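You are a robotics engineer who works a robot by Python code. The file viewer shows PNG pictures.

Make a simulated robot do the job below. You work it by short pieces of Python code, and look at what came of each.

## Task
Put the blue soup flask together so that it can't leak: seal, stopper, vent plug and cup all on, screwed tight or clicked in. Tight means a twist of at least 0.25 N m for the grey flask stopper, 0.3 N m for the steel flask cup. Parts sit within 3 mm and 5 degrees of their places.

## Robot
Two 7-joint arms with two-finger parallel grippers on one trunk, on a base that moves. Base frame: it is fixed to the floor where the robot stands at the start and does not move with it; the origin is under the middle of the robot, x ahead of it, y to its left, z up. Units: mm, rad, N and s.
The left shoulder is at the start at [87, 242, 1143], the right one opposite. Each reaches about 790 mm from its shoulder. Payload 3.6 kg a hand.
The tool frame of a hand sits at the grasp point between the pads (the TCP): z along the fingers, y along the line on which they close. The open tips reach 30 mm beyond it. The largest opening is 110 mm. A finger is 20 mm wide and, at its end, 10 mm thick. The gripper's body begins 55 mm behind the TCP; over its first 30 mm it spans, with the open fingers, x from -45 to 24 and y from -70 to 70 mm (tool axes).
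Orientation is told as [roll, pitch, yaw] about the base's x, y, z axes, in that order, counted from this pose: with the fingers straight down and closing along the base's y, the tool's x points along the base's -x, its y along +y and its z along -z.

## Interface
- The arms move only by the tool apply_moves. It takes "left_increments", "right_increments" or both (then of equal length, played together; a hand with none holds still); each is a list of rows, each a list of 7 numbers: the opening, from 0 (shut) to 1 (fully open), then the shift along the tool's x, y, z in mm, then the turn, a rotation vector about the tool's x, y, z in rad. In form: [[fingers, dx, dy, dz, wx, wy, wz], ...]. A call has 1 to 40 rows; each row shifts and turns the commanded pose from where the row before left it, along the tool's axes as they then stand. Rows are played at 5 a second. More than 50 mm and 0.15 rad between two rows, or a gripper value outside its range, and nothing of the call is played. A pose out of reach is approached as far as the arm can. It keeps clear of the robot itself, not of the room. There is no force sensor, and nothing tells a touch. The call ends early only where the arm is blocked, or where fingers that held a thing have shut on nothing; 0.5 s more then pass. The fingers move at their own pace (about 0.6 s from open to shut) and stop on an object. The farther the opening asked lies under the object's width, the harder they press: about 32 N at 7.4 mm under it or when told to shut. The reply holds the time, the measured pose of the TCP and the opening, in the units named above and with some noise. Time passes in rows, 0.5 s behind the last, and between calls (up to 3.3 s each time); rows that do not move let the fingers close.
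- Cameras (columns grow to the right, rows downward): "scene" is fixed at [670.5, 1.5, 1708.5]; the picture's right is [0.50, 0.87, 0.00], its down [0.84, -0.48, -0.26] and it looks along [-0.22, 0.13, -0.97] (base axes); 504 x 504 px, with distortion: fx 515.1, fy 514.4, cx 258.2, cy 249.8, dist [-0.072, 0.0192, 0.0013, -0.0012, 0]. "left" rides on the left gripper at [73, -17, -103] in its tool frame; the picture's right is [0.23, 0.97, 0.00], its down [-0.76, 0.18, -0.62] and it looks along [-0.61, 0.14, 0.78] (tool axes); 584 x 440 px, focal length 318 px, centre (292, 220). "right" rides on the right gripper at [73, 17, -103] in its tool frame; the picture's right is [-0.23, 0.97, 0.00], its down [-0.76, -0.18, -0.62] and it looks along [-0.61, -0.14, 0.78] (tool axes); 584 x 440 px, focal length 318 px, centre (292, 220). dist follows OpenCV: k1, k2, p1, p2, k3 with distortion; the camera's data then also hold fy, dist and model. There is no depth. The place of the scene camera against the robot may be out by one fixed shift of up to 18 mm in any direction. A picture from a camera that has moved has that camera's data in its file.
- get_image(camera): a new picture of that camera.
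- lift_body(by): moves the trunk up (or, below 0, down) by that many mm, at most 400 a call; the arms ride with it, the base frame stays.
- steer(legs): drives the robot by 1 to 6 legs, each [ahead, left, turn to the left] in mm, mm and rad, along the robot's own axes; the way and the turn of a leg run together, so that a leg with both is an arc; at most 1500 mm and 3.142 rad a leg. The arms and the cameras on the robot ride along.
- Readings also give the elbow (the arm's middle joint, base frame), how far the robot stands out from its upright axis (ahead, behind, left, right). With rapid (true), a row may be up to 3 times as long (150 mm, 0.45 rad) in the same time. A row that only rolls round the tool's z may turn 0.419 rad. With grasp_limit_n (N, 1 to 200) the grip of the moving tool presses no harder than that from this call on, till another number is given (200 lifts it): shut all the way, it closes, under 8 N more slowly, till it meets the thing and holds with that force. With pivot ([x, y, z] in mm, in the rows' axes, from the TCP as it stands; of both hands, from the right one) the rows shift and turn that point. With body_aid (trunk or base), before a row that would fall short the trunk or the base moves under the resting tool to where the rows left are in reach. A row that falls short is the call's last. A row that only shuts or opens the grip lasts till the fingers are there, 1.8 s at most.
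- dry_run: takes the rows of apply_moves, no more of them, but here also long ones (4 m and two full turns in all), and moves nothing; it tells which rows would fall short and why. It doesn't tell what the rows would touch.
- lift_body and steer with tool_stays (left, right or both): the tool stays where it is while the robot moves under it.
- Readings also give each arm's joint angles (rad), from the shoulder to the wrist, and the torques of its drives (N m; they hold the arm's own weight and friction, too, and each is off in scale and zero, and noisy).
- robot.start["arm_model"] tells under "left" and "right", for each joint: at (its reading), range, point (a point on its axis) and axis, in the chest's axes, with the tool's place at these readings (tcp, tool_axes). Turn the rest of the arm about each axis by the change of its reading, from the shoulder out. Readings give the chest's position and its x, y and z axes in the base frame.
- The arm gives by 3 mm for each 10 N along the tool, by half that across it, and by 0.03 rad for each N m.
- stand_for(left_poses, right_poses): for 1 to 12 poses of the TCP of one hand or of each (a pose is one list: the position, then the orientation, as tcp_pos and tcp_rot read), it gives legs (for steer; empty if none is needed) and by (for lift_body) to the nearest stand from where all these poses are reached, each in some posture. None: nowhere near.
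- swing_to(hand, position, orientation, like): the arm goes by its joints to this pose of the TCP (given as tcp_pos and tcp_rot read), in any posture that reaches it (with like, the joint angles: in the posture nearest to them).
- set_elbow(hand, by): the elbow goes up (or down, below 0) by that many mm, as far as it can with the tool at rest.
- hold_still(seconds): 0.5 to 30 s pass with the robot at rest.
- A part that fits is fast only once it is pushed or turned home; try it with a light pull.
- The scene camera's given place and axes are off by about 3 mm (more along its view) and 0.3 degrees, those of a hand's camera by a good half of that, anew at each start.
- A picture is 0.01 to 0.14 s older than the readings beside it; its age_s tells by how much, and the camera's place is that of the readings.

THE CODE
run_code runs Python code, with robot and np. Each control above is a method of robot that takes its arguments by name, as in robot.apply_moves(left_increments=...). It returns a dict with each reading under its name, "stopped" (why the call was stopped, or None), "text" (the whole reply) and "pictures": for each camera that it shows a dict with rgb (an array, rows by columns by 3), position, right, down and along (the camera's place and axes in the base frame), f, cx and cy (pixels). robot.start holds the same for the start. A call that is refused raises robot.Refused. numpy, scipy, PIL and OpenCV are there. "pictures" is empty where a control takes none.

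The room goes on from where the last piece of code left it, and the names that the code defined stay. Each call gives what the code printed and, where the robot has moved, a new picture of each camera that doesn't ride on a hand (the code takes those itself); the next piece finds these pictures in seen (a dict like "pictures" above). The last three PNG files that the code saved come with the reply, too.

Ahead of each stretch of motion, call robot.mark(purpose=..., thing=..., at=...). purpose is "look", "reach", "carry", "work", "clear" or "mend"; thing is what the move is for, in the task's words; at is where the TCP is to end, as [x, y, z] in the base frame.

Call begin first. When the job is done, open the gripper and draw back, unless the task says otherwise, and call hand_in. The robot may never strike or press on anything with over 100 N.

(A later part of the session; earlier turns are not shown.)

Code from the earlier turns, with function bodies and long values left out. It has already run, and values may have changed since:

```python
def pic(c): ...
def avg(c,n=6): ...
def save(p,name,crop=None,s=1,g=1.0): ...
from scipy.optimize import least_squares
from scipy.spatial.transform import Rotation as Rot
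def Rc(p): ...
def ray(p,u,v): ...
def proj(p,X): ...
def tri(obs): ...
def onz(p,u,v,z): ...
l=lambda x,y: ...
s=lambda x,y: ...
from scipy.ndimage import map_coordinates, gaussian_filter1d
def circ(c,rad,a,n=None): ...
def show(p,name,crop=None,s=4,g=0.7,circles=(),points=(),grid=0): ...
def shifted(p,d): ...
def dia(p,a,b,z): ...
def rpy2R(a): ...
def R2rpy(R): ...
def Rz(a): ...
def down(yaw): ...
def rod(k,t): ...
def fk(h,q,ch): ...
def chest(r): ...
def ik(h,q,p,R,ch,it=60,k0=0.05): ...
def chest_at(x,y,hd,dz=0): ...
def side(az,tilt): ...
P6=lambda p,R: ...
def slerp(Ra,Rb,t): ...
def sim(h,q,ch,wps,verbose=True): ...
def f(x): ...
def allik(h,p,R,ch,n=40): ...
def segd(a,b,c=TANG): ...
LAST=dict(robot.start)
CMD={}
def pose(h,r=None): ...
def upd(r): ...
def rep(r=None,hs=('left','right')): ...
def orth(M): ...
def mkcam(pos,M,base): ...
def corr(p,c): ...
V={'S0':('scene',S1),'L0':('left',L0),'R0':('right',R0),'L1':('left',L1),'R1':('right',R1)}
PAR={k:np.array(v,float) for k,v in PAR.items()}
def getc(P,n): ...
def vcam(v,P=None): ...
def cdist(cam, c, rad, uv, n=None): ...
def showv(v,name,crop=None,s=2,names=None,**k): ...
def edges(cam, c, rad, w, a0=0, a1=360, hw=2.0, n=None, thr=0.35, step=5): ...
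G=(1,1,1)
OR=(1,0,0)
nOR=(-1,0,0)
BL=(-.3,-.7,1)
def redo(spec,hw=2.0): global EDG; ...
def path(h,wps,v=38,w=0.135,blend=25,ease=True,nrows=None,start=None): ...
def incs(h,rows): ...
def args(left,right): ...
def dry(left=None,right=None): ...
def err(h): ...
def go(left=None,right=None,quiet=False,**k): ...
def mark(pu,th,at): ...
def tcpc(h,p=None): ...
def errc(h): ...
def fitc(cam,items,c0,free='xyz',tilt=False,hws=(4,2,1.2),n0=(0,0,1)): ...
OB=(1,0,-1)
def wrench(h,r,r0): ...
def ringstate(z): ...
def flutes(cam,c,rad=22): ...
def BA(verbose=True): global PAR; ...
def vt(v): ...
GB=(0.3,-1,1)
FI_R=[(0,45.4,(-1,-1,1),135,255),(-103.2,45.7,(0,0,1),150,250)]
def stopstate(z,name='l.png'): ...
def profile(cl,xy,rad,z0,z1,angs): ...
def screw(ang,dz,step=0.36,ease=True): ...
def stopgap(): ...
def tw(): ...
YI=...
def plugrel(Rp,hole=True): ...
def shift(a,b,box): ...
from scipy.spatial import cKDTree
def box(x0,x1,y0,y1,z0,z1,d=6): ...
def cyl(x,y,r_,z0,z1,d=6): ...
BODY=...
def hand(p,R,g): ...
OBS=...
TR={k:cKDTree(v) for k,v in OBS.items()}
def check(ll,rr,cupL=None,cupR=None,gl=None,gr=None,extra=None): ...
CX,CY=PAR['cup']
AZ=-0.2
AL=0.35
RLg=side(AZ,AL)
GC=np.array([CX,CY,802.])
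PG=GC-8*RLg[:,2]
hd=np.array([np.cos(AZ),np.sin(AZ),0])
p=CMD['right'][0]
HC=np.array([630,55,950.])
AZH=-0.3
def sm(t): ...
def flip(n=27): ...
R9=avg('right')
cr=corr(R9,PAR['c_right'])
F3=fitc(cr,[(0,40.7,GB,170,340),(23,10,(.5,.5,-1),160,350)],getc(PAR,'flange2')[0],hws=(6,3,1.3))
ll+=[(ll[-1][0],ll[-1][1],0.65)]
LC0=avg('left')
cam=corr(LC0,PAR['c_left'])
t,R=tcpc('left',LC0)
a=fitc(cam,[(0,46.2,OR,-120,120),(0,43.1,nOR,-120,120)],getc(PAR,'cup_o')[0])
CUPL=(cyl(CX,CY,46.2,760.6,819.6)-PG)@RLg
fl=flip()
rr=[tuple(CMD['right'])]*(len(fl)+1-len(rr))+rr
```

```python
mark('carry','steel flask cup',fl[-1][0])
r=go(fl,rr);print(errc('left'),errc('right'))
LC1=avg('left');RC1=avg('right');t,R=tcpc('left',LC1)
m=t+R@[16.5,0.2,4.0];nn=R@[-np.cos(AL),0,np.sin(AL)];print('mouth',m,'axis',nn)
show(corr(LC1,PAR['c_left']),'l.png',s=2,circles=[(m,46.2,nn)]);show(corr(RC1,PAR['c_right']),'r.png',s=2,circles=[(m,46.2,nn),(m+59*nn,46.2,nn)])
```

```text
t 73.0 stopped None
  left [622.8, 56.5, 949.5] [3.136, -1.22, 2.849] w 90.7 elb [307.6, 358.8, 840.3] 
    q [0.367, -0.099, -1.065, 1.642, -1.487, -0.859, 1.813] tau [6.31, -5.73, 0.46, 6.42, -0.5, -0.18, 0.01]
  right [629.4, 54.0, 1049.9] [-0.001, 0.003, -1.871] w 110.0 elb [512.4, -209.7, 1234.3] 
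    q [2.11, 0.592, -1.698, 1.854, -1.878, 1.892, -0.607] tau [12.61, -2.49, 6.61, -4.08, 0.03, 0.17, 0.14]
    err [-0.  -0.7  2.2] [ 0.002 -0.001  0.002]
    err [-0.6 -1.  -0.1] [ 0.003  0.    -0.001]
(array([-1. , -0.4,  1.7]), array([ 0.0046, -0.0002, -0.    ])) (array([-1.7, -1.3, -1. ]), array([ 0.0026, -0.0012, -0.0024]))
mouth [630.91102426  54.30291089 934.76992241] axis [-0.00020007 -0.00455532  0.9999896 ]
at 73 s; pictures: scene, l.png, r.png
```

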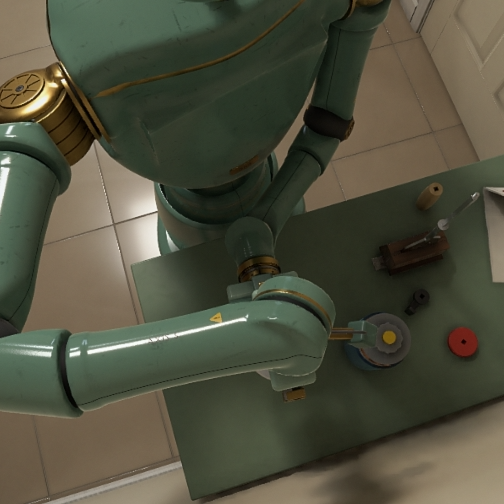

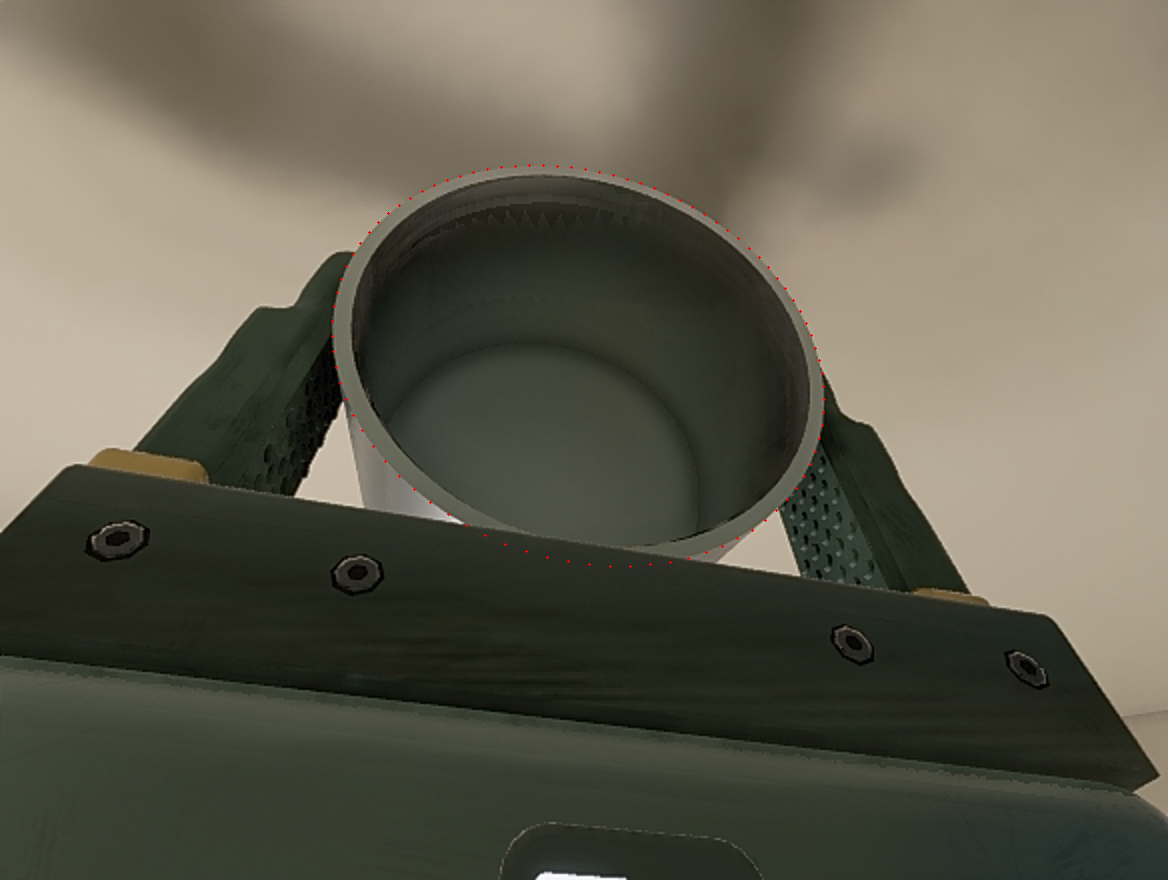

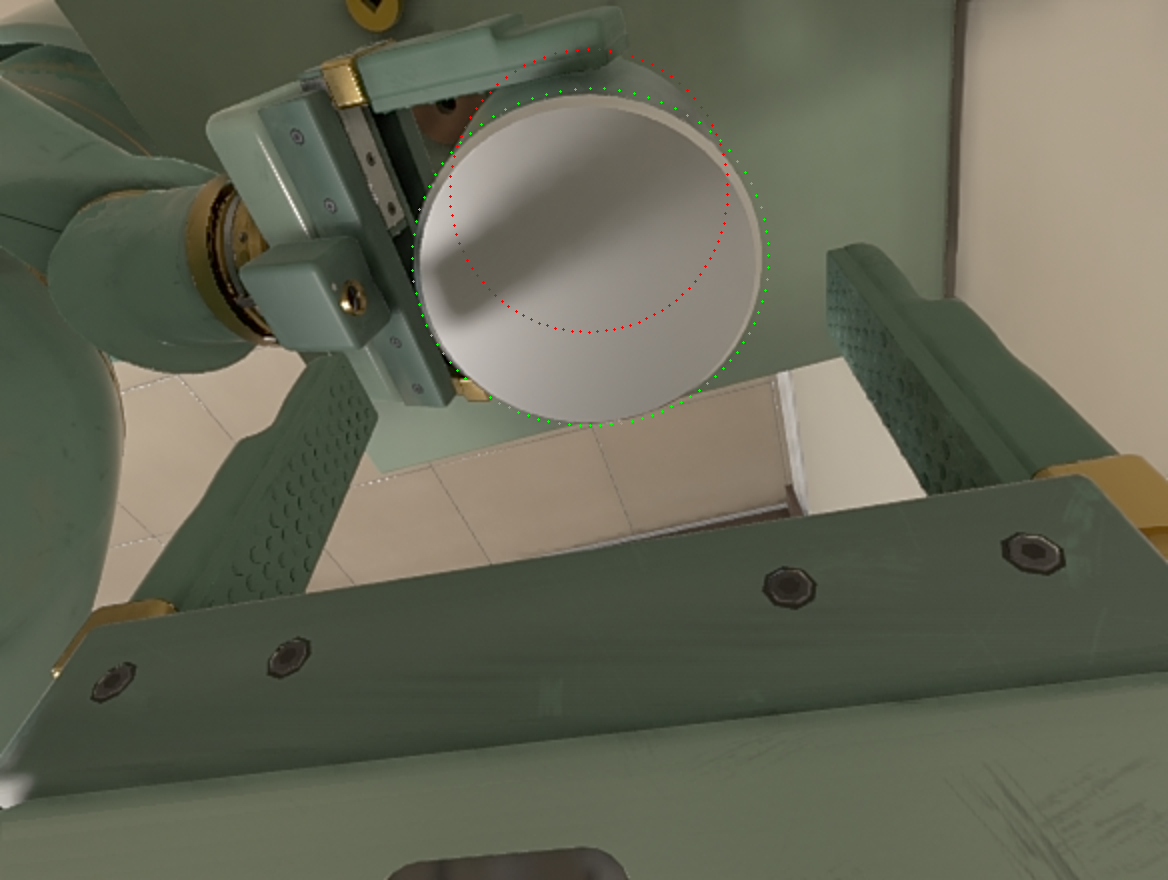

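```python
cr=corr(RC1,PAR['c_right']);a=fitc(cr,[(0,46.2,G,0,360)],m+56*nn,hws=(4,2,1.3));print(a)
t,R=tcpc('right',RC1);CMD['right'][0]=t+[0,0,0.4];CMD['right'][1]=slerp(CMD['right'][1],R,0.6)
tg=np.r_[(a[0][:2]+(m+56*nn)[:2])/2,1000.5]
RH=Rot.from_rotvec([0.002,0,0]).as_matrix()@down(YI)
rr=path('right',[(tg,RH,0.95)],v=24);rr+=[(rr[-1][0],rr[-1][1],0.65)]
check(None,rr[:-1],gl=0.83);t=dry(None,rr)
if 'every row' in t:
    mark('reach','steel flask cup',tg)
    r=go(right=rr,grasp_limit_n=30);print(errc('right'),err('left'))
    RC2=avg('right');save(RC2,'r.png',None,2,0.7);save(avg('left',2),'l.png',None,1.5,0.7)
    # plan the way on
    F0=np.array([700.2,212.6])
    pl_,Rl,_=CMD['left'];pr,Rr,_=CMD['right']
    n=26;ll=[];sp=np.ones(n);sp[:4]=[0,0.1,0.4,0.8];sp[-1]=.5;th=np.cumsum(sp)/sp.sum()
    from scipy.interpolate import PchipInterpolator as PC
    cur=PC([0,1,3,6,14,21,26],[pl_,pl_-12*Rl[:,2],pl_-55*Rl[:,2],[545,85,918],[540,150,895],[560,203,860],[590,F0[1],842]])
    for i in range(n): ll.append((cur(i+1),side(AZH*(1-th[i]),-AL+(AL+0.15)*th[i])@Rz(-np.pi*(1-th[i])),1.0))
    n=21;rr=[];sp=np.ones(n);sp[:4]=[0,0,0,0.5];sp[-1]=.5;th=np.cumsum(sp)/sp.sum()
    cur=PC([0,3,5,17,21],[pr,pr+[3,0,12],pr+[14,6,14],[*(F0-[1,3]),1003],[*F0,993]])
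    for i in range(n): rr.append((cur(i+1),down(YI+(0.3-YI)*th[i]),0.65))
    check(ll,rr,cupR=cyl(0,0,46.2,7,66),gr=0.84);dry(ll,rr)
```

```text
(array([629.45449556,  52.6694383 , 989.16442906]), array([0., 0., 1.]), 0.46, 110)
0 [623.  57. 947.] [ 629.   54. 1040.] LR 40 L {'flask': 74, 'small': 33, 'vise': 174, 'handle': 281} tab 53 R {'flask': 169, 'vise': 220}
1 [623.  57. 947.] [ 629.   54. 1024.] LR 24 L {'flask': 74, 'small': 33, 'vise': 174, 'handle': 281} tab 53 R {'flask': 157, 'vise': 217}
2 [623.  57. 947.] [ 630.   53. 1007.] LR 13 L {'flask': 74, 'small': 33, 'vise': 174, 'handle': 281} tab 53 R {'flask': 147, 'vise': 214}
3 [623.  57. 947.] [ 630.   53. 1000.] LR 11 L {'flask': 74, 'small': 33, 'vise': 174, 'handle': 281} tab 53 R {'flask': 143, 'vise': 214}
dry 0 5 every row is in reach
t 74.7 stopped None
  right [631.3, 54.8, 1001.5] [-0.005, 0.0, -1.872] w 90.3 elb [522.5, -215.3, 1204.6] 
    q [2.011, 0.595, -1.73, 1.878, -1.936, 1.805, -0.546] tau [13.83, -1.52, 7.16, -3.63, -0.29, -0.01, 0.21]
    err [1.1 1.4 1. ] [-0.001  0.005 -0.002]
(array([1.7, 1.8, 0.4]), array([-0.0004,  0.0046, -0.0016])) (array([-0. , -0.6,  1.9]), array([0.003, 0.   , 0.001]))
0 [612.  61. 943.] [ 631.   53. 1006.] LR 8 L {'flask': 70, 'small': 28, 'vise': 170, 'handle': 276} tab 49 R {'flask': 95, 'vise': 214}
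1 [593.  66. 936.] [ 632.   53. 1010.] LR 10 L {'flask': 74, 'small': 21, 'vise': 166, 'handle': 270} tab 41 R {'flask': 97, 'vise': 215}
2 [573.  72. 928.] [ 633.   53. 1012.] LR 19 L {'flask': 82, 'small': 18, 'vise': 166, 'handle': 263} tab 33 R {'flask': 97, 'vise': 215}
3 [561.  77. 924.] [ 638.   55. 1014.] LR 31 L {'flask': 89, 'small': 19, 'vise': 170, 'handle': 260} tab 28 R {'flask': 95, 'vise': 214}
4 [550.  81. 921.] [ 644.   59. 1014.] LR 41 L {'flask': 99, 'small': 26, 'vise': 168, 'handle': 260} tab 25 R {'flask': 91, 'vise': 212}
5 [545.  85. 918.] [ 650.   66. 1014.] LR 47 L {'flask': 106, 'small': 41, 'vise': 157, 'handle': 261} tab 25 R {'flask': 85, 'vise': 209}
6 [544.  91. 915.] [ 655.   76. 1014.] LR 50 L {'flask': 110, 'small': 56, 'vise': 147, 'handle': 249} tab 26 R {'flask': 76, 'vise': 203}
7 [543.  98. 912.] [ 661.   89. 1014.] LR 53 L {'flask': 114, 'small': 49, 'vise': 139, 'handle': 236} tab 29 R {'flask': 67, 'vise': 191}
8 [542. 106. 910.] [ 667.  105. 1013.] LR 56 L {'flask': 116, 'small': 46, 'vise': 135, 'handle': 224} tab 35 R {'flask': 53, 'vise': 175}
9 [541. 115. 907.] [ 673.  122. 1012.] LR 60 L {'flask': 117, 'small': 51, 'vise': 134, 'handle': 214} tab 42 R {'flask': 40, 'vise': 158}
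10 [541. 124. 904.] [ 679.  139. 1011.] LR 65 L {'flask': 118, 'small': 55, 'vise': 131, 'handle': 207} tab 45 R {'flask': 31, 'vise': 142}
11 [540. 133. 902.] [ 684.  156. 1010.] LR 71 L {'flask': 109, 'small': 55, 'vise': 124, 'handle': 203} tab 44 R {'flask': 29, 'vise': 128}
12 [540. 142. 898.] [ 689.  172. 1009.] LR 78 L {'flask': 99, 'small': 49, 'vise': 118, 'handle': 198} tab 45 R {'flask': 28, 'vise': 116}
13 [540. 150. 895.] [ 693.  186. 1007.] LR 84 L {'flask': 91, 'small': 46, 'vise': 115, 'handle': 189} tab 46 R {'flask': 26, 'vise': 108}
14 [541. 158. 891.] [ 696.  198. 1006.] LR 90 L {'flask': 84, 'small': 42, 'vise': 115, 'handle': 179} tab 42 R {'flask': 25, 'vise': 103}
15 [542. 167. 886.] [ 698.  206. 1004.] LR 92 L {'flask': 78, 'small': 41, 'vise': 117, 'handle': 170} tab 39 R {'flask': 23, 'vise': 103}
16 [545. 176. 881.] [ 699.  210. 1003.] LR 90 L {'flask': 74, 'small': 48, 'vise': 102, 'handle': 164} tab 36 R {'flask': 22, 'vise': 109}
17 [548. 185. 875.] [ 700.  211. 1001.] LR 87 L {'flask': 73, 'small': 61, 'vise': 85, 'handle': 160} tab 34 R {'flask': 20, 'vise': 110}
18 [552. 193. 870.] [700. 212. 999.] LR 84 L {'flask': 71, 'small': 72, 'vise': 70, 'handle': 160} tab 34 R {'flask': 18, 'vise': 106}
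19 [556. 199. 865.] [700. 212. 996.] LR 82 L {'flask': 69, 'small': 77, 'vise': 58, 'handle': 163} tab 35 R {'flask': 15, 'vise': 105}
20 [560. 203. 860.] [700. 213. 993.] LR 80 L {'flask': 68, 'small': 76, 'vise': 50, 'handle': 156} tab 37 R {'flask': 12, 'vise': 105}
21 [564. 206. 856.] [700. 213. 993.] LR 81 L {'flask': 67, 'small': 73, 'vise': 46, 'handle': 151} tab 41 R {'flask': 12, 'vise': 105}
22 [570. 209. 852.] [700. 213. 993.] LR 83 L {'flask': 65, 'small': 67, 'vise': 42, 'handle': 148} tab 45 R {'flask': 12, 'vise': 105}
23 [576. 211. 849.] [700. 213. 993.] LR 87 L {'flask': 62, 'small': 60, 'vise': 38, 'handle': 148} tab 44 R {'flask': 12, 'vise': 105}
24 [583. 212. 845.] [700. 213. 993.] LR 91 L {'flask': 57, 'small': 54, 'vise': 37, 'handle': 150} tab 45 R {'flask': 12, 'vise': 105}
25 [590. 213. 842.] [700. 213. 993.] LR 94 L {'flask': 51, 'small': 50, 'vise': 36, 'handle': 150} tab 44 R {'flask': 12, 'vise': 105}
dry 26 21 left hand would fall short: row 11, 12, 13, 14 (row 11: the arm would meet the robot's body; short by 9.0 mm and 0.14 rad; another posture of the arm reaches the last pose; with body_aid the robot looks for a place from which the rows are in reach)
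at 75 s; pictures: scene, r.png, l.png
```

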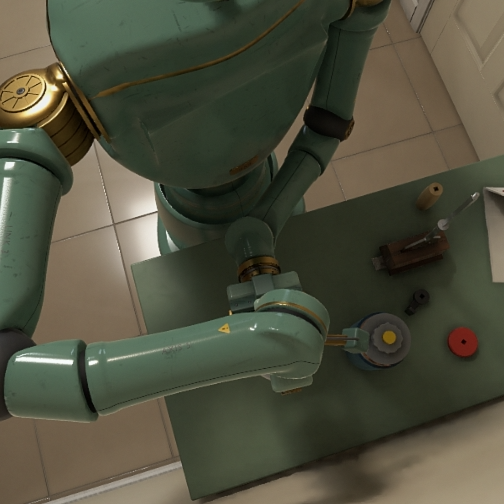

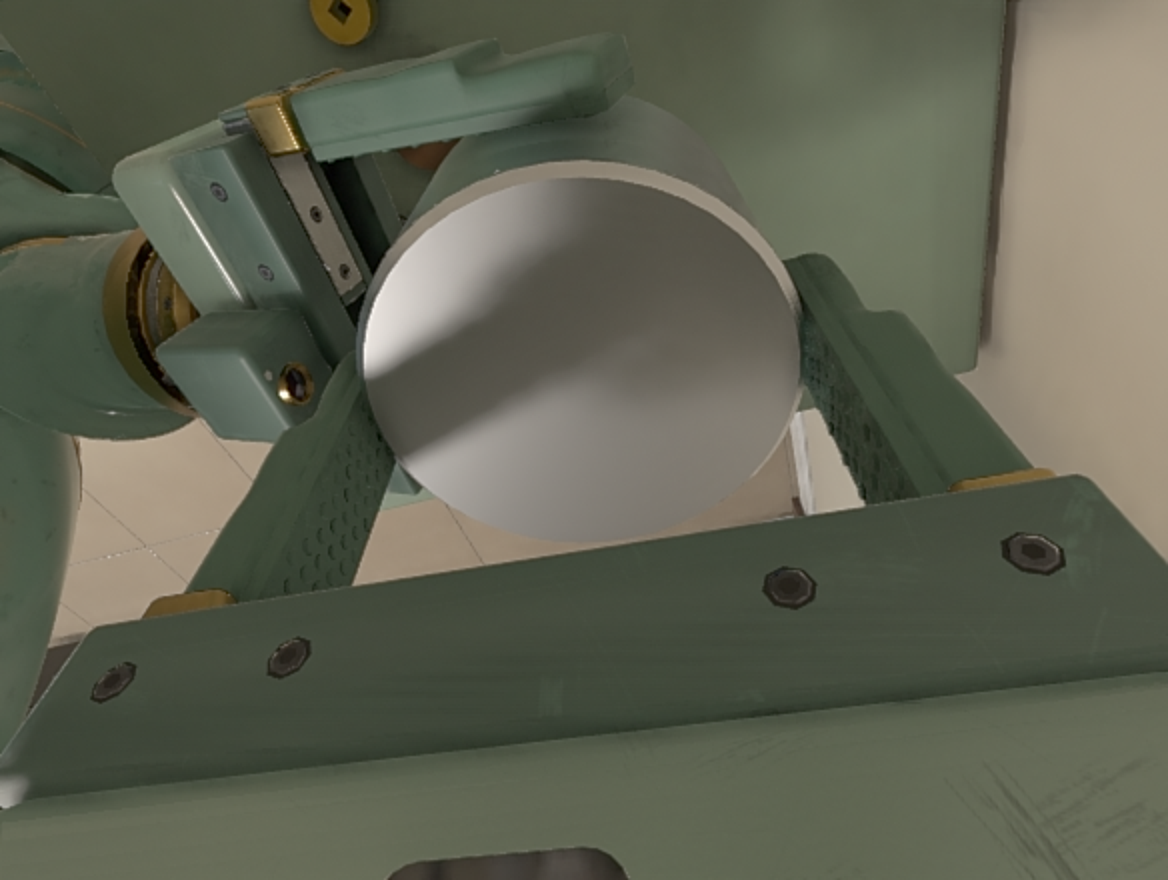

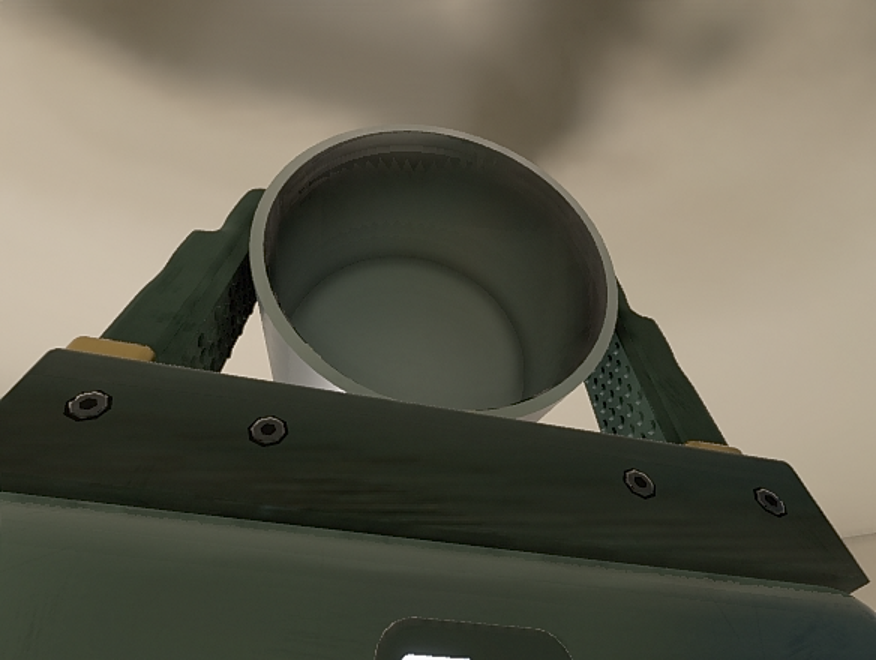

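```python
n=26;ll=[];sp=np.ones(n);sp[:4]=[0,0,0.3,0.8];sp[-1]=.5;th=np.cumsum(sp)/sp.sum()
cur=PC([0,1,3,6,14,21,26],[pl_,pl_-10*Rl[:,2]-[0,0,2],[590,66,928],[582,75,922],[580,135,895],[585,200,862],[595,F0[1],842]])
for i in range(n): ll.append((cur(i+1),side(AZH*(1-th[i]**2),-AL+(AL+0.15)*th[i])@Rz(-np.pi*(1-th[i])),1.0))
n=20;rr=[];sp=np.ones(n);sp[:3]=[0,0,0.5];sp[-1]=.5;th=np.cumsum(sp)/sp.sum()
cur=PC([0,3,5,15,20],[pr,pr+[6,0,22],pr+[22,10,24],[*(F0-[1,3]),1005],[*F0,993]])
for i in range(n): rr.append((cur(i+1),down(YI+(0.3-YI)*th[i]),0.65))
check(ll,rr,cupR=cyl(0,0,46.2,7,66),gr=0.84);t=dry(ll,rr)
print(max(np.linalg.norm(x[4:]) for x in incs('left',ll)),max(np.linalg.norm(x[4:]) for x in incs('right',rr)))
```

```text
0 [614.  60. 942.] [ 631.   53. 1011.] LR 8 L {'flask': 68, 'small': 27, 'vise': 170, 'handle': 277} tab 48 R {'flask': 97, 'vise': 215}
1 [601.  63. 934.] [ 633.   53. 1019.] LR 9 L {'flask': 70, 'small': 19, 'vise': 167, 'handle': 273} tab 40 R {'flask': 101, 'vise': 216}
2 [590.  66. 928.] [ 636.   53. 1022.] LR 14 L {'flask': 74, 'small': 13, 'vise': 165, 'handle': 268} tab 33 R {'flask': 103, 'vise': 217}
3 [586.  69. 926.] [ 643.   57. 1024.] LR 14 L {'flask': 78, 'small': 12, 'vise': 165, 'handle': 264} tab 29 R {'flask': 99, 'vise': 216}
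4 [583.  72. 924.] [ 652.   63. 1024.] LR 14 L {'flask': 83, 'small': 18, 'vise': 167, 'handle': 261} tab 28 R {'flask': 93, 'vise': 213}
5 [582.  75. 922.] [ 659.   73. 1024.] LR 14 L {'flask': 88, 'small': 32, 'vise': 154, 'handle': 259} tab 28 R {'flask': 85, 'vise': 208}
6 [582.  80. 919.] [ 665.   87. 1023.] LR 13 L {'flask': 92, 'small': 36, 'vise': 142, 'handle': 250} tab 30 R {'flask': 74, 'vise': 196}
7 [581.  86. 917.] [ 671.  104. 1022.] LR 14 L {'flask': 95, 'small': 37, 'vise': 132, 'handle': 236} tab 33 R {'flask': 59, 'vise': 179}
8 [581.  93. 913.] [ 677.  124. 1020.] LR 18 L {'flask': 97, 'small': 40, 'vise': 125, 'handle': 223} tab 37 R {'flask': 45, 'vise': 159}
9 [580. 101. 910.] [ 683.  144. 1017.] LR 25 L {'flask': 98, 'small': 45, 'vise': 121, 'handle': 212} tab 44 R {'flask': 37, 'vise': 141}
10 [580. 109. 906.] [ 688.  163. 1015.] LR 36 L {'flask': 98, 'small': 47, 'vise': 118, 'handle': 204} tab 47 R {'flask': 34, 'vise': 124}
11 [580. 118. 903.] [ 692.  181. 1012.] LR 45 L {'flask': 94, 'small': 45, 'vise': 110, 'handle': 199} tab 45 R {'flask': 31, 'vise': 111}
12 [580. 126. 899.] [ 696.  195. 1010.] LR 55 L {'flask': 81, 'small': 41, 'vise': 99, 'handle': 196} tab 45 R {'flask': 29, 'vise': 101}
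13 [580. 135. 895.] [ 698.  205. 1007.] LR 65 L {'flask': 68, 'small': 42, 'vise': 91, 'handle': 188} tab 46 R {'flask': 26, 'vise': 97}
14 [580. 144. 891.] [ 699.  210. 1005.] LR 69 L {'flask': 56, 'small': 38, 'vise': 88, 'handle': 177} tab 42 R {'flask': 24, 'vise': 100}
15 [581. 155. 886.] [ 700.  211. 1003.] LR 68 L {'flask': 45, 'small': 35, 'vise': 88, 'handle': 167} tab 39 R {'flask': 22, 'vise': 108}
16 [581. 166. 881.] [ 700.  211. 1000.] LR 66 L {'flask': 38, 'small': 41, 'vise': 92, 'handle': 159} tab 36 R {'flask': 19, 'vise': 109}
17 [582. 177. 876.] [700. 212. 998.] LR 64 L {'flask': 36, 'small': 54, 'vise': 77, 'handle': 154} tab 35 R {'flask': 17, 'vise': 106}
18 [583. 187. 871.] [700. 212. 996.] LR 62 L {'flask': 37, 'small': 60, 'vise': 63, 'handle': 154} tab 35 R {'flask': 15, 'vise': 105}
19 [584. 195. 867.] [700. 213. 993.] LR 61 L {'flask': 39, 'small': 60, 'vise': 55, 'handle': 157} tab 36 R {'flask': 12, 'vise': 105}
20 [585. 200. 862.] [700. 213. 993.] LR 63 L {'flask': 41, 'small': 63, 'vise': 51, 'handle': 153} tab 39 R {'flask': 12, 'vise': 105}
21 [586. 204. 858.] [700. 213. 993.] LR 67 L {'flask': 44, 'small': 62, 'vise': 47, 'handle': 149} tab 43 R {'flask': 12, 'vise': 105}
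22 [588. 207. 854.] [700. 213. 993.] LR 72 L {'flask': 46, 'small': 59, 'vise': 43, 'handle': 147} tab 46 R {'flask': 12, 'vise': 105}
23 [590. 210. 850.] [700. 213. 993.] LR 79 L {'flask': 49, 'small': 53, 'vise': 39, 'handle': 147} tab 46 R {'flask': 12, 'vise': 105}
24 [593. 212. 846.] [700. 213. 993.] LR 87 L {'flask': 49, 'small': 50, 'vise': 37, 'handle': 150} tab 46 R {'flask': 12, 'vise': 105}
25 [595. 213. 842.] [700. 213. 993.] LR 92 L {'flask': 47, 'small': 47, 'vise': 37, 'handle': 150} tab 44 R {'flask': 12, 'vise': 105}
dry 26 20 every row is in reach
0.14272041399854124 0.12764705882352967
at 75 s; pictures: scene
```

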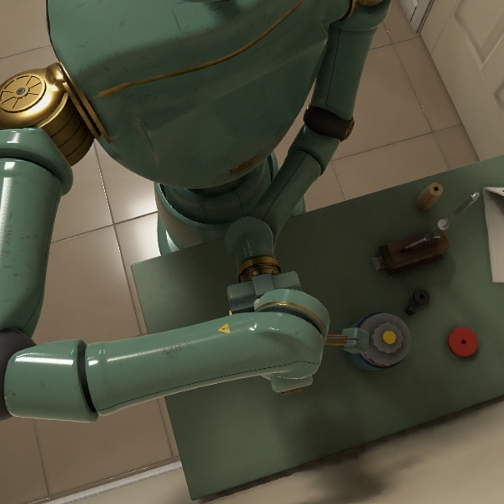

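```python
n=26;ll=[];sp=np.ones(n);sp[:4]=[0,0,0.3,0.8];sp[-1]=.5;th=np.cumsum(sp)/sp.sum()
cur=PC([0,1,3,6,14,21,26],[pl_,pl_-9*Rl[:,2],[589,67,937],[581,75,932],[580,135,898],[585,200,862],[595,F0[1],842]])
for i in range(n): ll.append((cur(i+1),side(AZH*(1-th[i]**2),-AL+(AL+0.15)*th[i])@Rz(-np.pi*(1-th[i])),1.0))
n=20;rr=[];sp=np.ones(n);sp[:3]=[0,0,0.5];sp[-1]=.5;th=np.cumsum(sp)/sp.sum()
cur=PC([0,3,5,15,20],[pr,pr+[7,0,34],pr+[28,14,38],[*(F0-[1,3]),1008],[*F0,991]])
for i in range(n): rr.append((cur(i+1),down(YI+(0.35-YI)*th[i]),0.65))
t=dry(ll,rr)
if 'every row' in t:
    mark('carry','steel flask cup',(*F0,945))
    r=go(left=[(pl_,Rl,1.0)],quiet=True);print(r['left_width'],r['right_width'])
    r=go(ll,rr);print(errc('left'),errc('right'))
    L10=avg('left');R10=avg('right');PAR['fl2'][:]=F0
    show(corr(L10,PAR['c_left']),'l.png',s=2,circles=[getc(PAR,n) for n in('sh2','fl2_b','flange2')]);show(corr(R10,PAR['c_right']),'r.png',(140,0,450,290),4,circles=[getc(PAR,n) for n in('sh2','fl2_b','flange2')])
```

```text
dry 26 20 every row is in reach
109.9 90.3
t 81.0 stopped None
  left [596.2, 210.8, 842.1] [0.021, 1.417, -3.121] w 109.9 elb [296.7, 476.7, 841.4] 
    q [0.347, 0.29, -1.178, 1.99, -0.642, -1.489, -1.405] tau [4.8, -0.72, 1.5, 6.01, -0.6, -0.21, 0.0]
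  right [701.5, 213.1, 990.1] [0.0, 0.003, 0.349] w 90.3 elb [555.3, -32.4, 1215.0] 
    q [2.012, 0.0, -1.854, 1.168, -1.74, 1.71, -2.882] tau [15.92, 0.15, 6.18, -4.06, 0.04, 0.09, 0.21]
    err [ 1.2 -1.8  0.1] [-0.003  0.004 -0.   ]
    err [ 1.3  0.5 -0.9] [-0.001  0.003 -0.001]
(array([ 0.4, -0.7,  0.5]), array([-0.0022,  0.0029, -0.0001])) (array([ 0.4,  1.2, -1.4]), array([ 0.0002,  0.0072, -0.0004]))
at 81 s; pictures: scene, l.png, r.png
```

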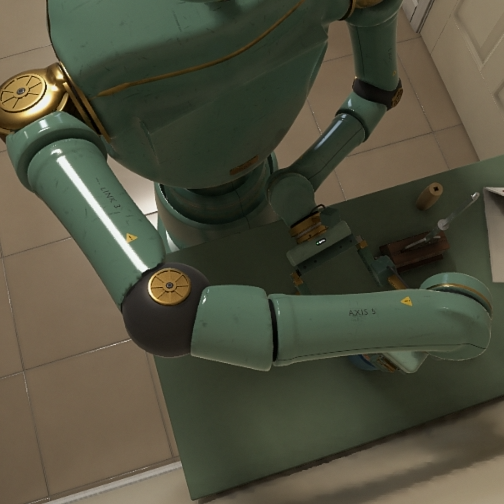

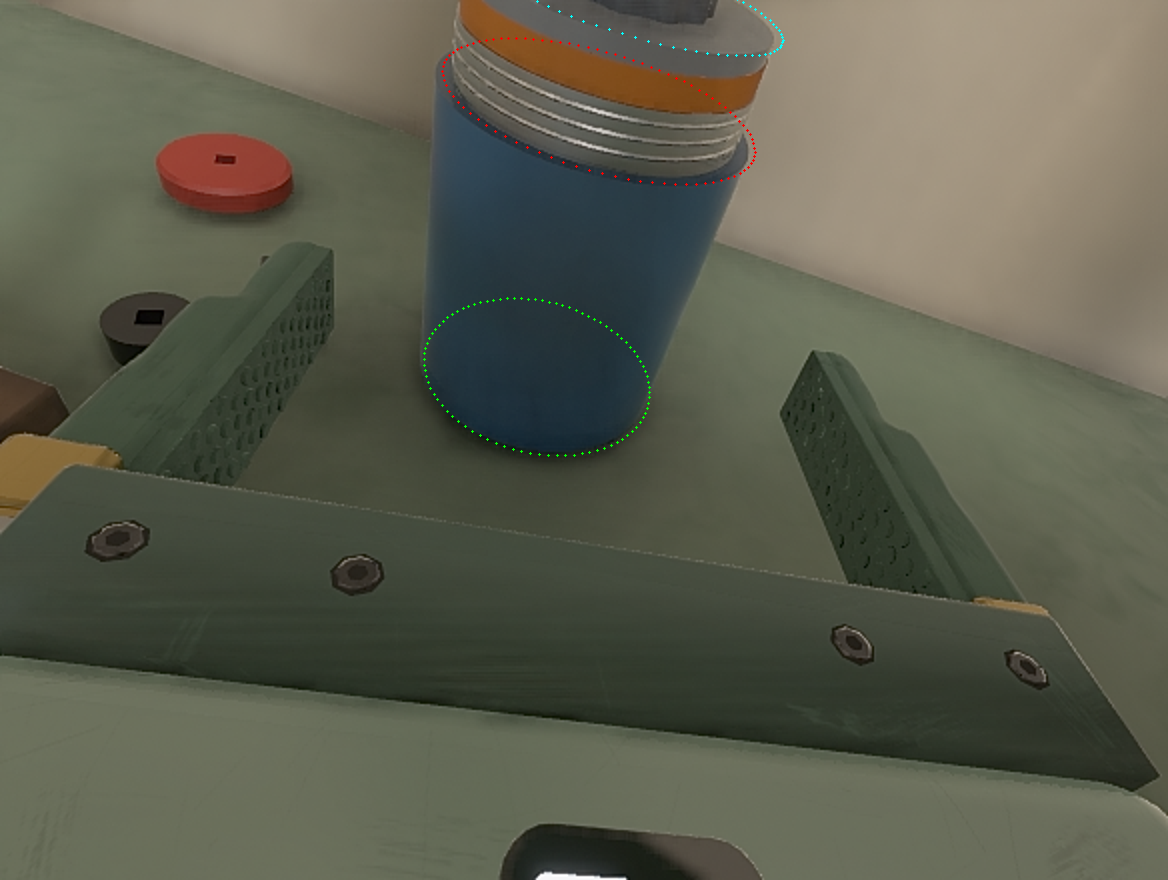

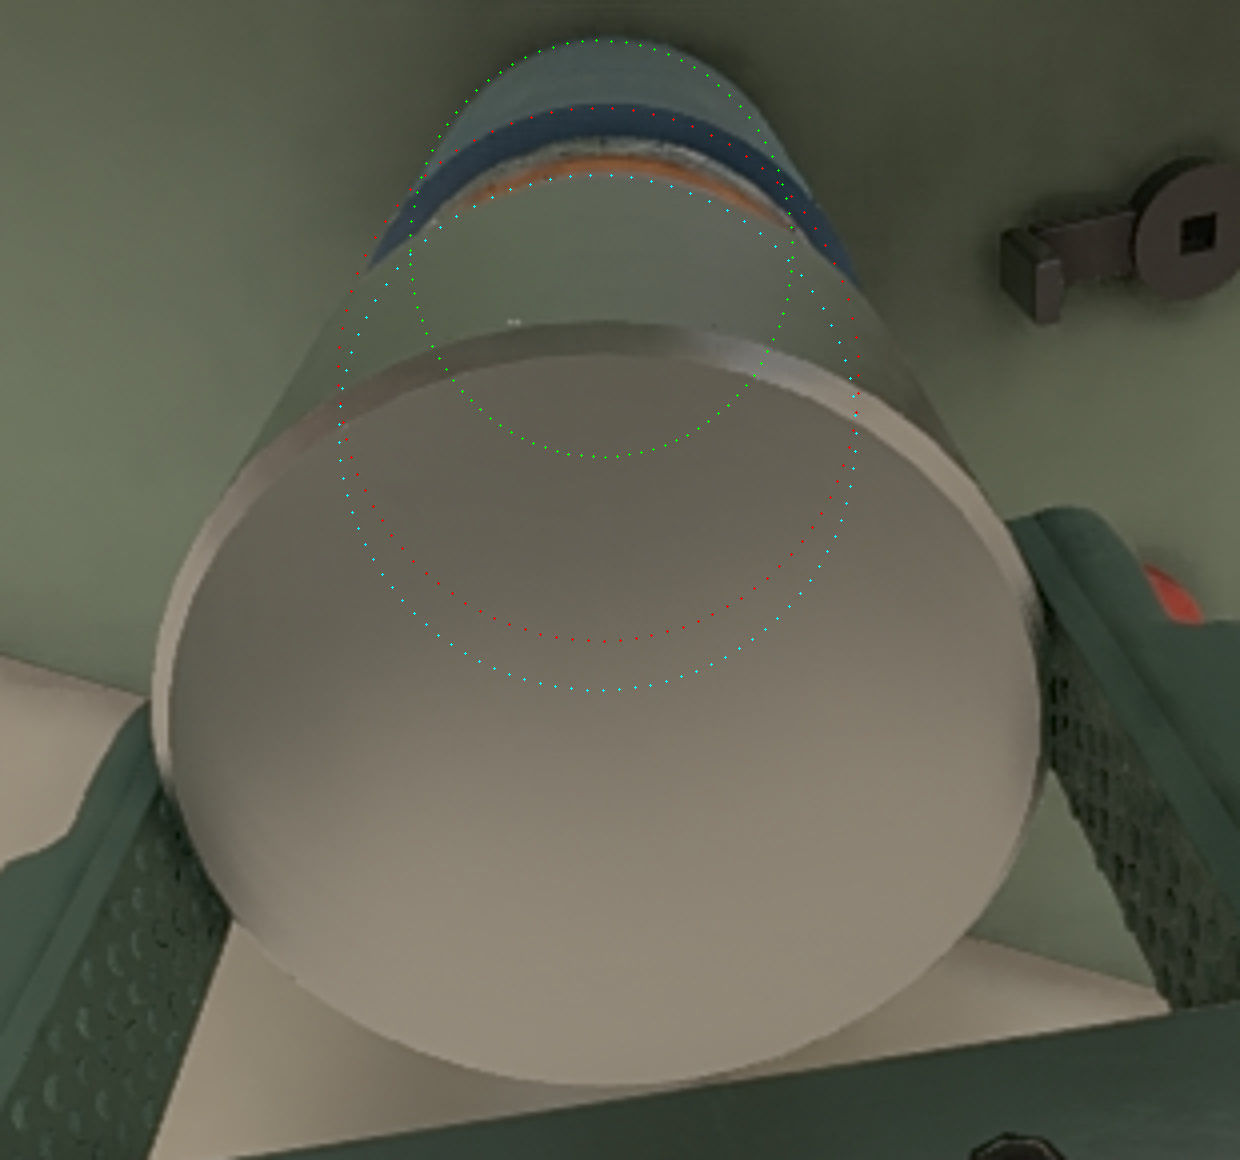

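```python
cr=corr(R10,PAR['c_right']);t,R=tcpc('right',R10);cl=corr(L10,PAR['c_left'])
q=lambda L:np.array([(140+x/4,y/4) for x,y in L])
top=q([(600,352),(760,375),(900,452),(1000,568),(1041,720),(1010,868),(900,997),(760,1063),(600,1084),(450,1061),(293,976),(200,853),(168,720),(200,590),(300,462),(450,376)])
ch=q([(600,321),(760,345),(900,420),(1000,520),(151,700),(180,570),(300,428),(450,344)])
mo=edges(cr,t+R@[0,0,66],46.2,(-1,0,1),172,232,4,step=4)
def f(x):
    n=Rot.from_rotvec([x[3],x[4],0]).apply([0,0,1.]);c=x[:3]
    return np.r_[cdist(cr,c,x[5],top,n),cdist(cr,c-n*(46.2-x[5]),46.2,ch,n),cdist(cr,c-59*n,46.2,mo,n)]
o=least_squares(f,np.r_[t-[0,0,7],0,0,44.2],loss='soft_l1',f_scale=0.5,x_scale=[1,1,1,.01,.01,1]);x=o.x;n=Rot.from_rotvec([x[3],x[4],0]).apply([0,0,1.])
print(x.round(3),np.std(o.fun),len(mo),'top in tool',R.T@(x[:3]-t),'mouth in tool',R.T@(x[:3]-59*n-t),'mouth',x[:3]-59*n,'axis',n)
fr=fitc(cr,FI_R,(*F0,863.5),free='xy',hws=(2.5,1.3));print('R flask',fr,onz(cr,140+1197/4,233/4,770.4))
fl_=fitc(cl,[(0,45.6,BL,110,250),(117.5,41,OB,120,240)],(*F0,760.6),free='xy');print('L flask',fl_,fitc(cl,[(0,45.6,BL,100,260)],(*F0,760.6),free='xy'),tcpc('left',L10)[0])
hold=(np.array([F0[0]-12,F0[1],836]),side(0,0.15),0.83)
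check([hold],[(np.array([*F0,929]),down(y),0.95) for y in np.arange(0,-3.2,-0.4)])
```

```text
[701.643 214.056 982.544   0.013   0.027  44.229] 0.6930191834772719 10 top in tool [-1.11558123 -0.15424724  7.02266091] mouth in tool [-0.26927476  0.95812854 66.00610253] mouth [700.04419701 214.82371548 923.5708367 ] axis [ 0.02709133 -0.01301176  0.99954827]
R flask (array([699.33497177, 214.48291064, 863.5       ]), array([0., 0., 1.]), 0.3, 72) [674.2692091  346.84734557 770.4       ]
L flask (array([701.33273486, 214.24091942, 760.6       ]), array([0., 0., 1.]), 0.18, 87) (array([701.36952856, 214.09424348, 760.6       ]), array([0., 0., 1.]), 0.17, 54) [595.4400765  211.9029404  842.49714159]
0 [688. 213. 836.] [700. 213. 929.] LR 51 L {'flask': 0, 'small': 40, 'vise': 31, 'handle': 155} tab 38 R {'flask': 9, 'vise': 108}
1 [688. 213. 836.] [700. 213. 929.] LR 41 L {'flask': 0, 'small': 40, 'vise': 31, 'handle': 155} tab 38 R {'flask': 9, 'vise': 89}
2 [688. 213. 836.] [700. 213. 929.] LR 25 L {'flask': 0, 'small': 40, 'vise': 31, 'handle': 155} tab 38 R {'flask': 9, 'vise': 86}
3 [688. 213. 836.] [700. 213. 929.] LR 13 L {'flask': 0, 'small': 40, 'vise': 31, 'handle': 155} tab 38 R {'flask': 9, 'vise': 86}
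4 [688. 213. 836.] [700. 213. 929.] LR 13 L {'flask': 0, 'small': 40, 'vise': 31, 'handle': 155} tab 38 R {'flask': 9, 'vise': 89}
5 [688. 213. 836.] [700. 213. 929.] LR 14 L {'flask': 0, 'small': 40, 'vise': 31, 'handle': 155} tab 38 R {'flask': 9, 'vise': 108}
6 [688. 213. 836.] [700. 213. 929.] LR 29 L {'flask': 0, 'small': 40, 'vise': 31, 'handle': 155} tab 38 R {'flask': 9, 'vise': 106}
7 [688. 213. 836.] [700. 213. 929.] LR 43 L {'flask': 0, 'small': 40, 'vise': 31, 'handle': 155} tab 38 R {'flask': 9, 'vise': 105}
at 81 s; pictures: none, as the robot has not moved
```

```python
CMD['left'][0]=tcpc('left',L10)[0];CMD['left'][1]=Rot.from_rotvec([-0.0025,0.003,0]).as_matrix()@CMD['left'][1]
ll=path('left',[((fl_[0][0]-13.5,fl_[0][1],837),side(0,0.08),0.95)],v=30);ll+=[(ll[-1][0],ll[-1][1],0.65)]
CMD['right'][1]=Rot.from_rotvec([0,0.004,0]).as_matrix()@CMD['right'][1]
rr=path('right',[(CMD['right'][0]+[-1.2,0,-26],down(0.35),None)],nrows=5)
t=dry(ll,rr)
if 'every row' in t:
    mark('reach','blue soup flask',ll[-1][0])
    r=go(ll,rr,grasp_limit_n=30);print(errc('right'),errc('left'));RFREE=dict(LAST)
    L11=avg('left');R11=avg('right')
    show(corr(L11,PAR['c_left']),'l.png',(130,0,530,290),3.8,grid=20);show(corr(R11,PAR['c_right']),'r.png',(140,0,450,290),4,circles=[getc(PAR,n) for n in('sh2','fl2_b')])
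```

```text
dry 6 5 every row is in reach
t 83.0 stopped None
  left [687.1, 215.5, 839.4] [-0.01, 1.494, 3.133] w 90.4 elb [360.9, 469.2, 857.1] 
    q [0.548, 0.257, -1.138, 1.726, -0.642, -1.326, -1.319] tau [7.83, -0.92, 1.52, 4.61, -0.58, -0.27, 0.12]
  right [701.0, 214.9, 962.9] [-0.002, -0.004, 0.35] w 90.3 elb [558.5, -32.9, 1200.1] 
    q [1.965, 0.003, -1.864, 1.19, -1.766, 1.651, -2.831] tau [15.92, -0.19, 6.42, -3.83, 0.01, 0.13, 0.19]
    err [-0.7  1.3  2.4] [ 0.001 -0.003  0.001]
    err [ 2.   2.3 -2.1] [-0.001 -0.004 -0.   ]
(array([ 2.1,  2.1, -1.8]), array([ 0.003 , -0.0042, -0.002 ])) (array([0. , 2. , 1.7]), array([ 0.0003, -0.0028,  0.0023]))
at 83 s; pictures: scene, l.png, r.png
```

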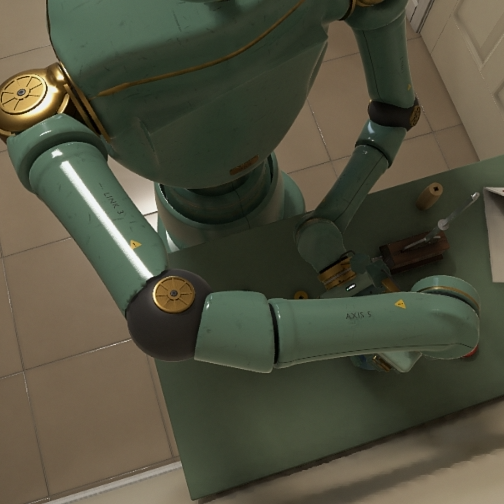

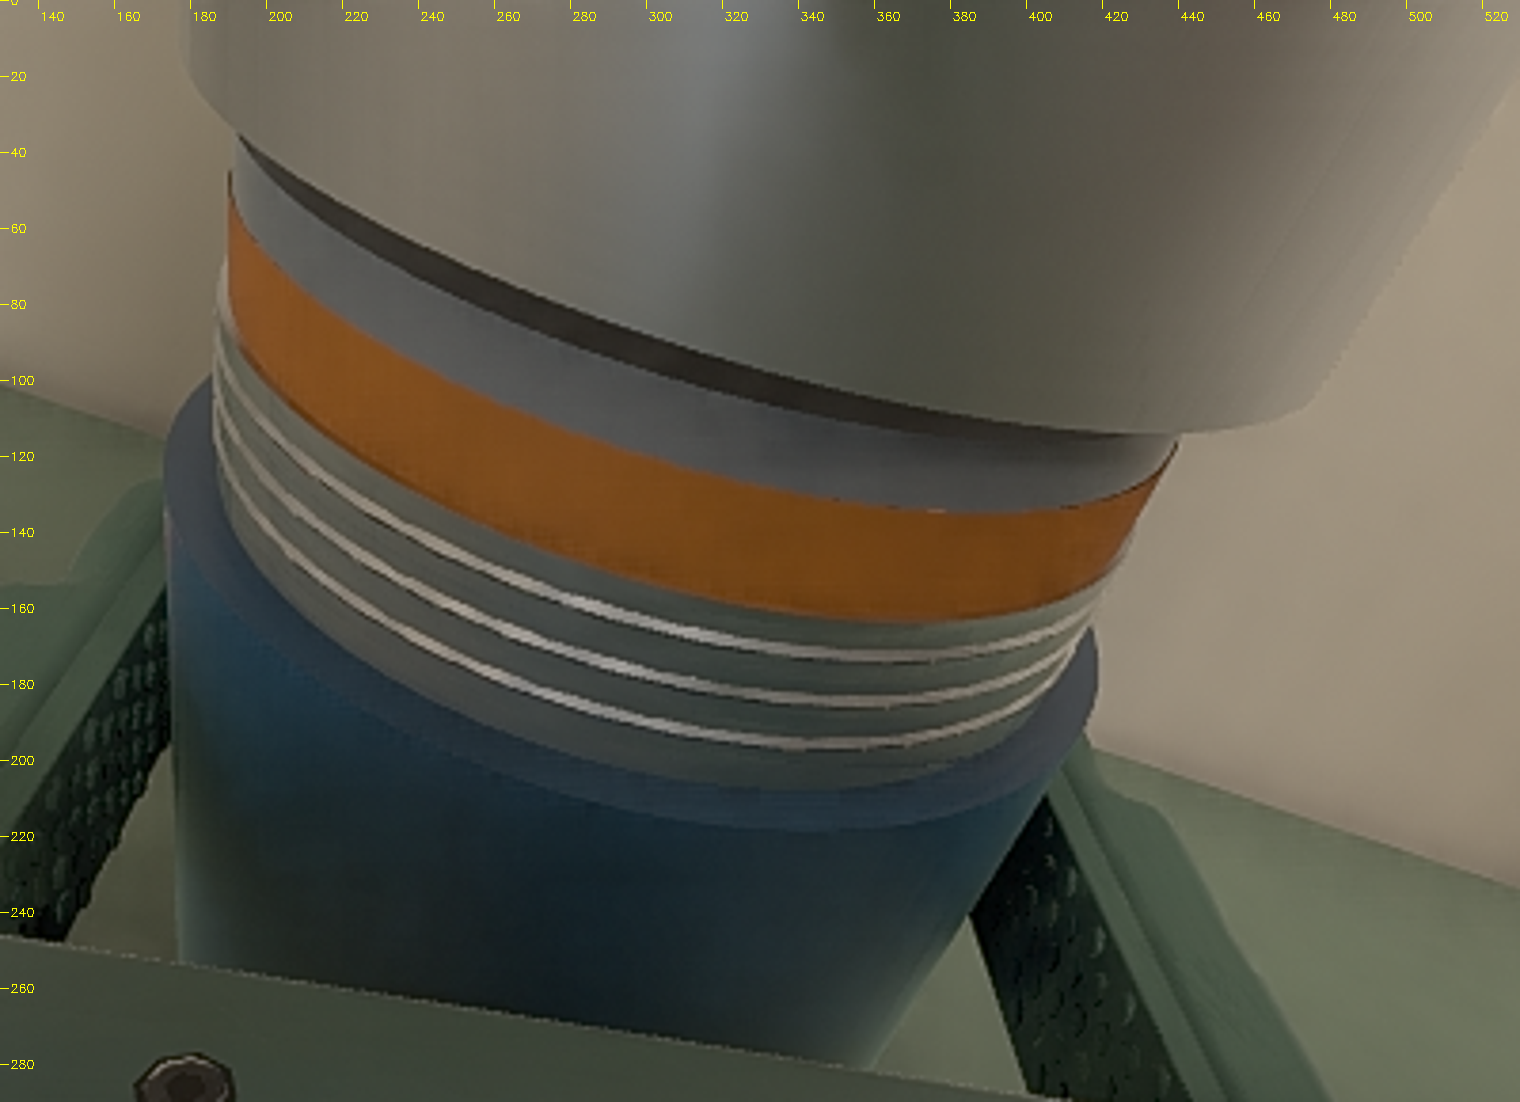

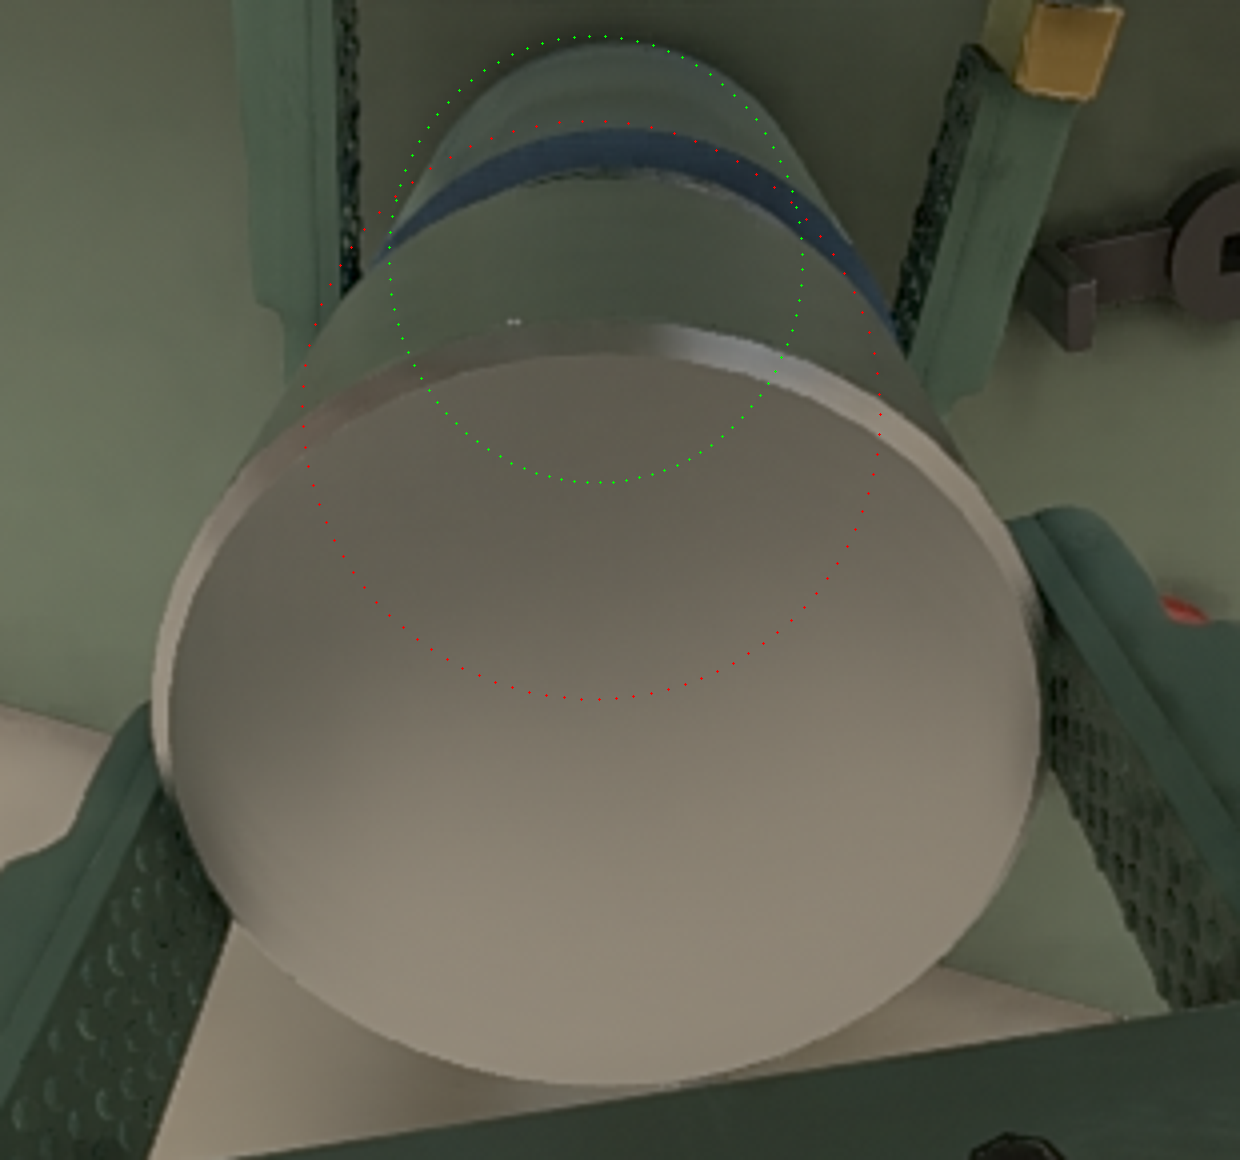

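```python
_edges=edges
def edges(cam,c,rad,w,a0=0,a1=360,hw=2.0,n=None,thr=0.35,step=5):
    if w is not None: return _edges(cam,c,rad,w,a0,a1,hw,n,thr,step)
    img=np.asarray(cam['rgb'],float)
    a=np.radians(np.arange(a0,a1,step));Q=proj(cam,circ(c,rad,a,n));T=proj(cam,circ(c,rad,a+.01,n))-Q
    N=np.c_[T[:,1],-T[:,0]];N/=np.linalg.norm(N,axis=1)[:,None];ts=np.arange(-hw-2,hw+2.01,0.1);out=[];gs=[]
    for q_,nn in zip(Q,N):
        X=q_+ts[:,None]*nn
        if X.min()<0.5 or X[:,0].max()>img.shape[1]-.5 or X[:,1].max()>img.shape[0]-.5: continue
        g=np.linalg.norm([gaussian_filter1d(map_coordinates(img[...,k],[X[:,1]-.5,X[:,0]-.5],order=1),5,order=1)[20:-20] for k in range(3)],axis=0);i=g.argmax()
        if 0<i<len(g)-1: out.append(X[20+i]);gs.append(g[i])
    out=np.array(out);gs=np.array(gs)
    return out[gs>0.25*np.percentile(gs,70)] if len(gs) else out
cl=corr(L11,PAR['c_left']);cr=corr(R11,PAR['c_right']);t,R=tcpc('right',R11)
def fitpts(cam,L,rad,c0):
    uv=np.array([(130+x/3.8,y/3.8) for x,y in L]);return least_squares(lambda c:cdist(cam,c,rad,uv),c0).x
c0=fitpts(cl,[(190,75),(238,133),(450,265),(700,366),(950,421),(1175,433),(1300,410)],46.2,[701,215,897.])
s0=fitpts(cl,[(210,377),(165,460),(420,712),(830,830),(1040,780),(1098,680)],45.4,[701,215,864.])
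a=fitc(cl,[(0,46.2,None,105,240)],c0,hws=(3,1.5));b=fitc(cl,[(0,45.4,None,75,290)],s0,hws=(3,1.5));c=fitc(cl,[(0,40.7,None,125,215),(-5,40.7,None,115,235)],b[0]+[0,0,27.8],hws=(5,3,1.5))
print('L cup',a,'\nsh',b,'\nflange',c)
fr=fitc(cr,[(0,45.4,(-1,-1,1),155,245),(-103.2,45.7,(0,0,1),150,250)],(701,216,863.5),free='xy',hws=(3,1.3));print('R flask',fr)
ct=fitc(cr,[(0,44.2,None,0,360),(-2,46.2,None,110,290),(-59,46.2,None,150,170),(-59,46.2,None,185,250)],t+R@[-.8,0,7],tilt=True,hws=(2,1.3));print('R cup',ct,'mouth',ct[0]-59*ct[1],R.T@(ct[0]-t),R.T@(ct[0]-59*ct[1]-t))
show(cl,'l.png',(130,0,530,290),3.5,circles=[(a[0],46.2),(b[0],45.4),(c[0],40.7)])
```

```text
L cup (array([702.89558455, 214.54443749, 895.09289266]), array([0., 0., 1.]), 0.31, 41) 
sh (array([700.624082  , 216.38464126, 863.67798784]), array([0., 0., 1.]), 0.37, 51) 
flange (array([702.4594886 , 216.36733968, 891.36268889]), array([0., 0., 1.]), 0.23, 63)
R flask (array([700.71331542, 216.70897909, 863.5       ]), array([0., 0., 1.]), 0.31, 62)
R cup (array([702.35751766, 214.93110471, 955.9532953 ]), array([ 0.00734238, -0.00135634,  0.99997212]), 0.34, 168) mouth [701.92431734 215.01112855 896.95493996] [-1.24749855 -0.21746197  7.29349406] [-0.57271118 -0.07591008 66.28946532]
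at 83 s; pictures: l.png
```

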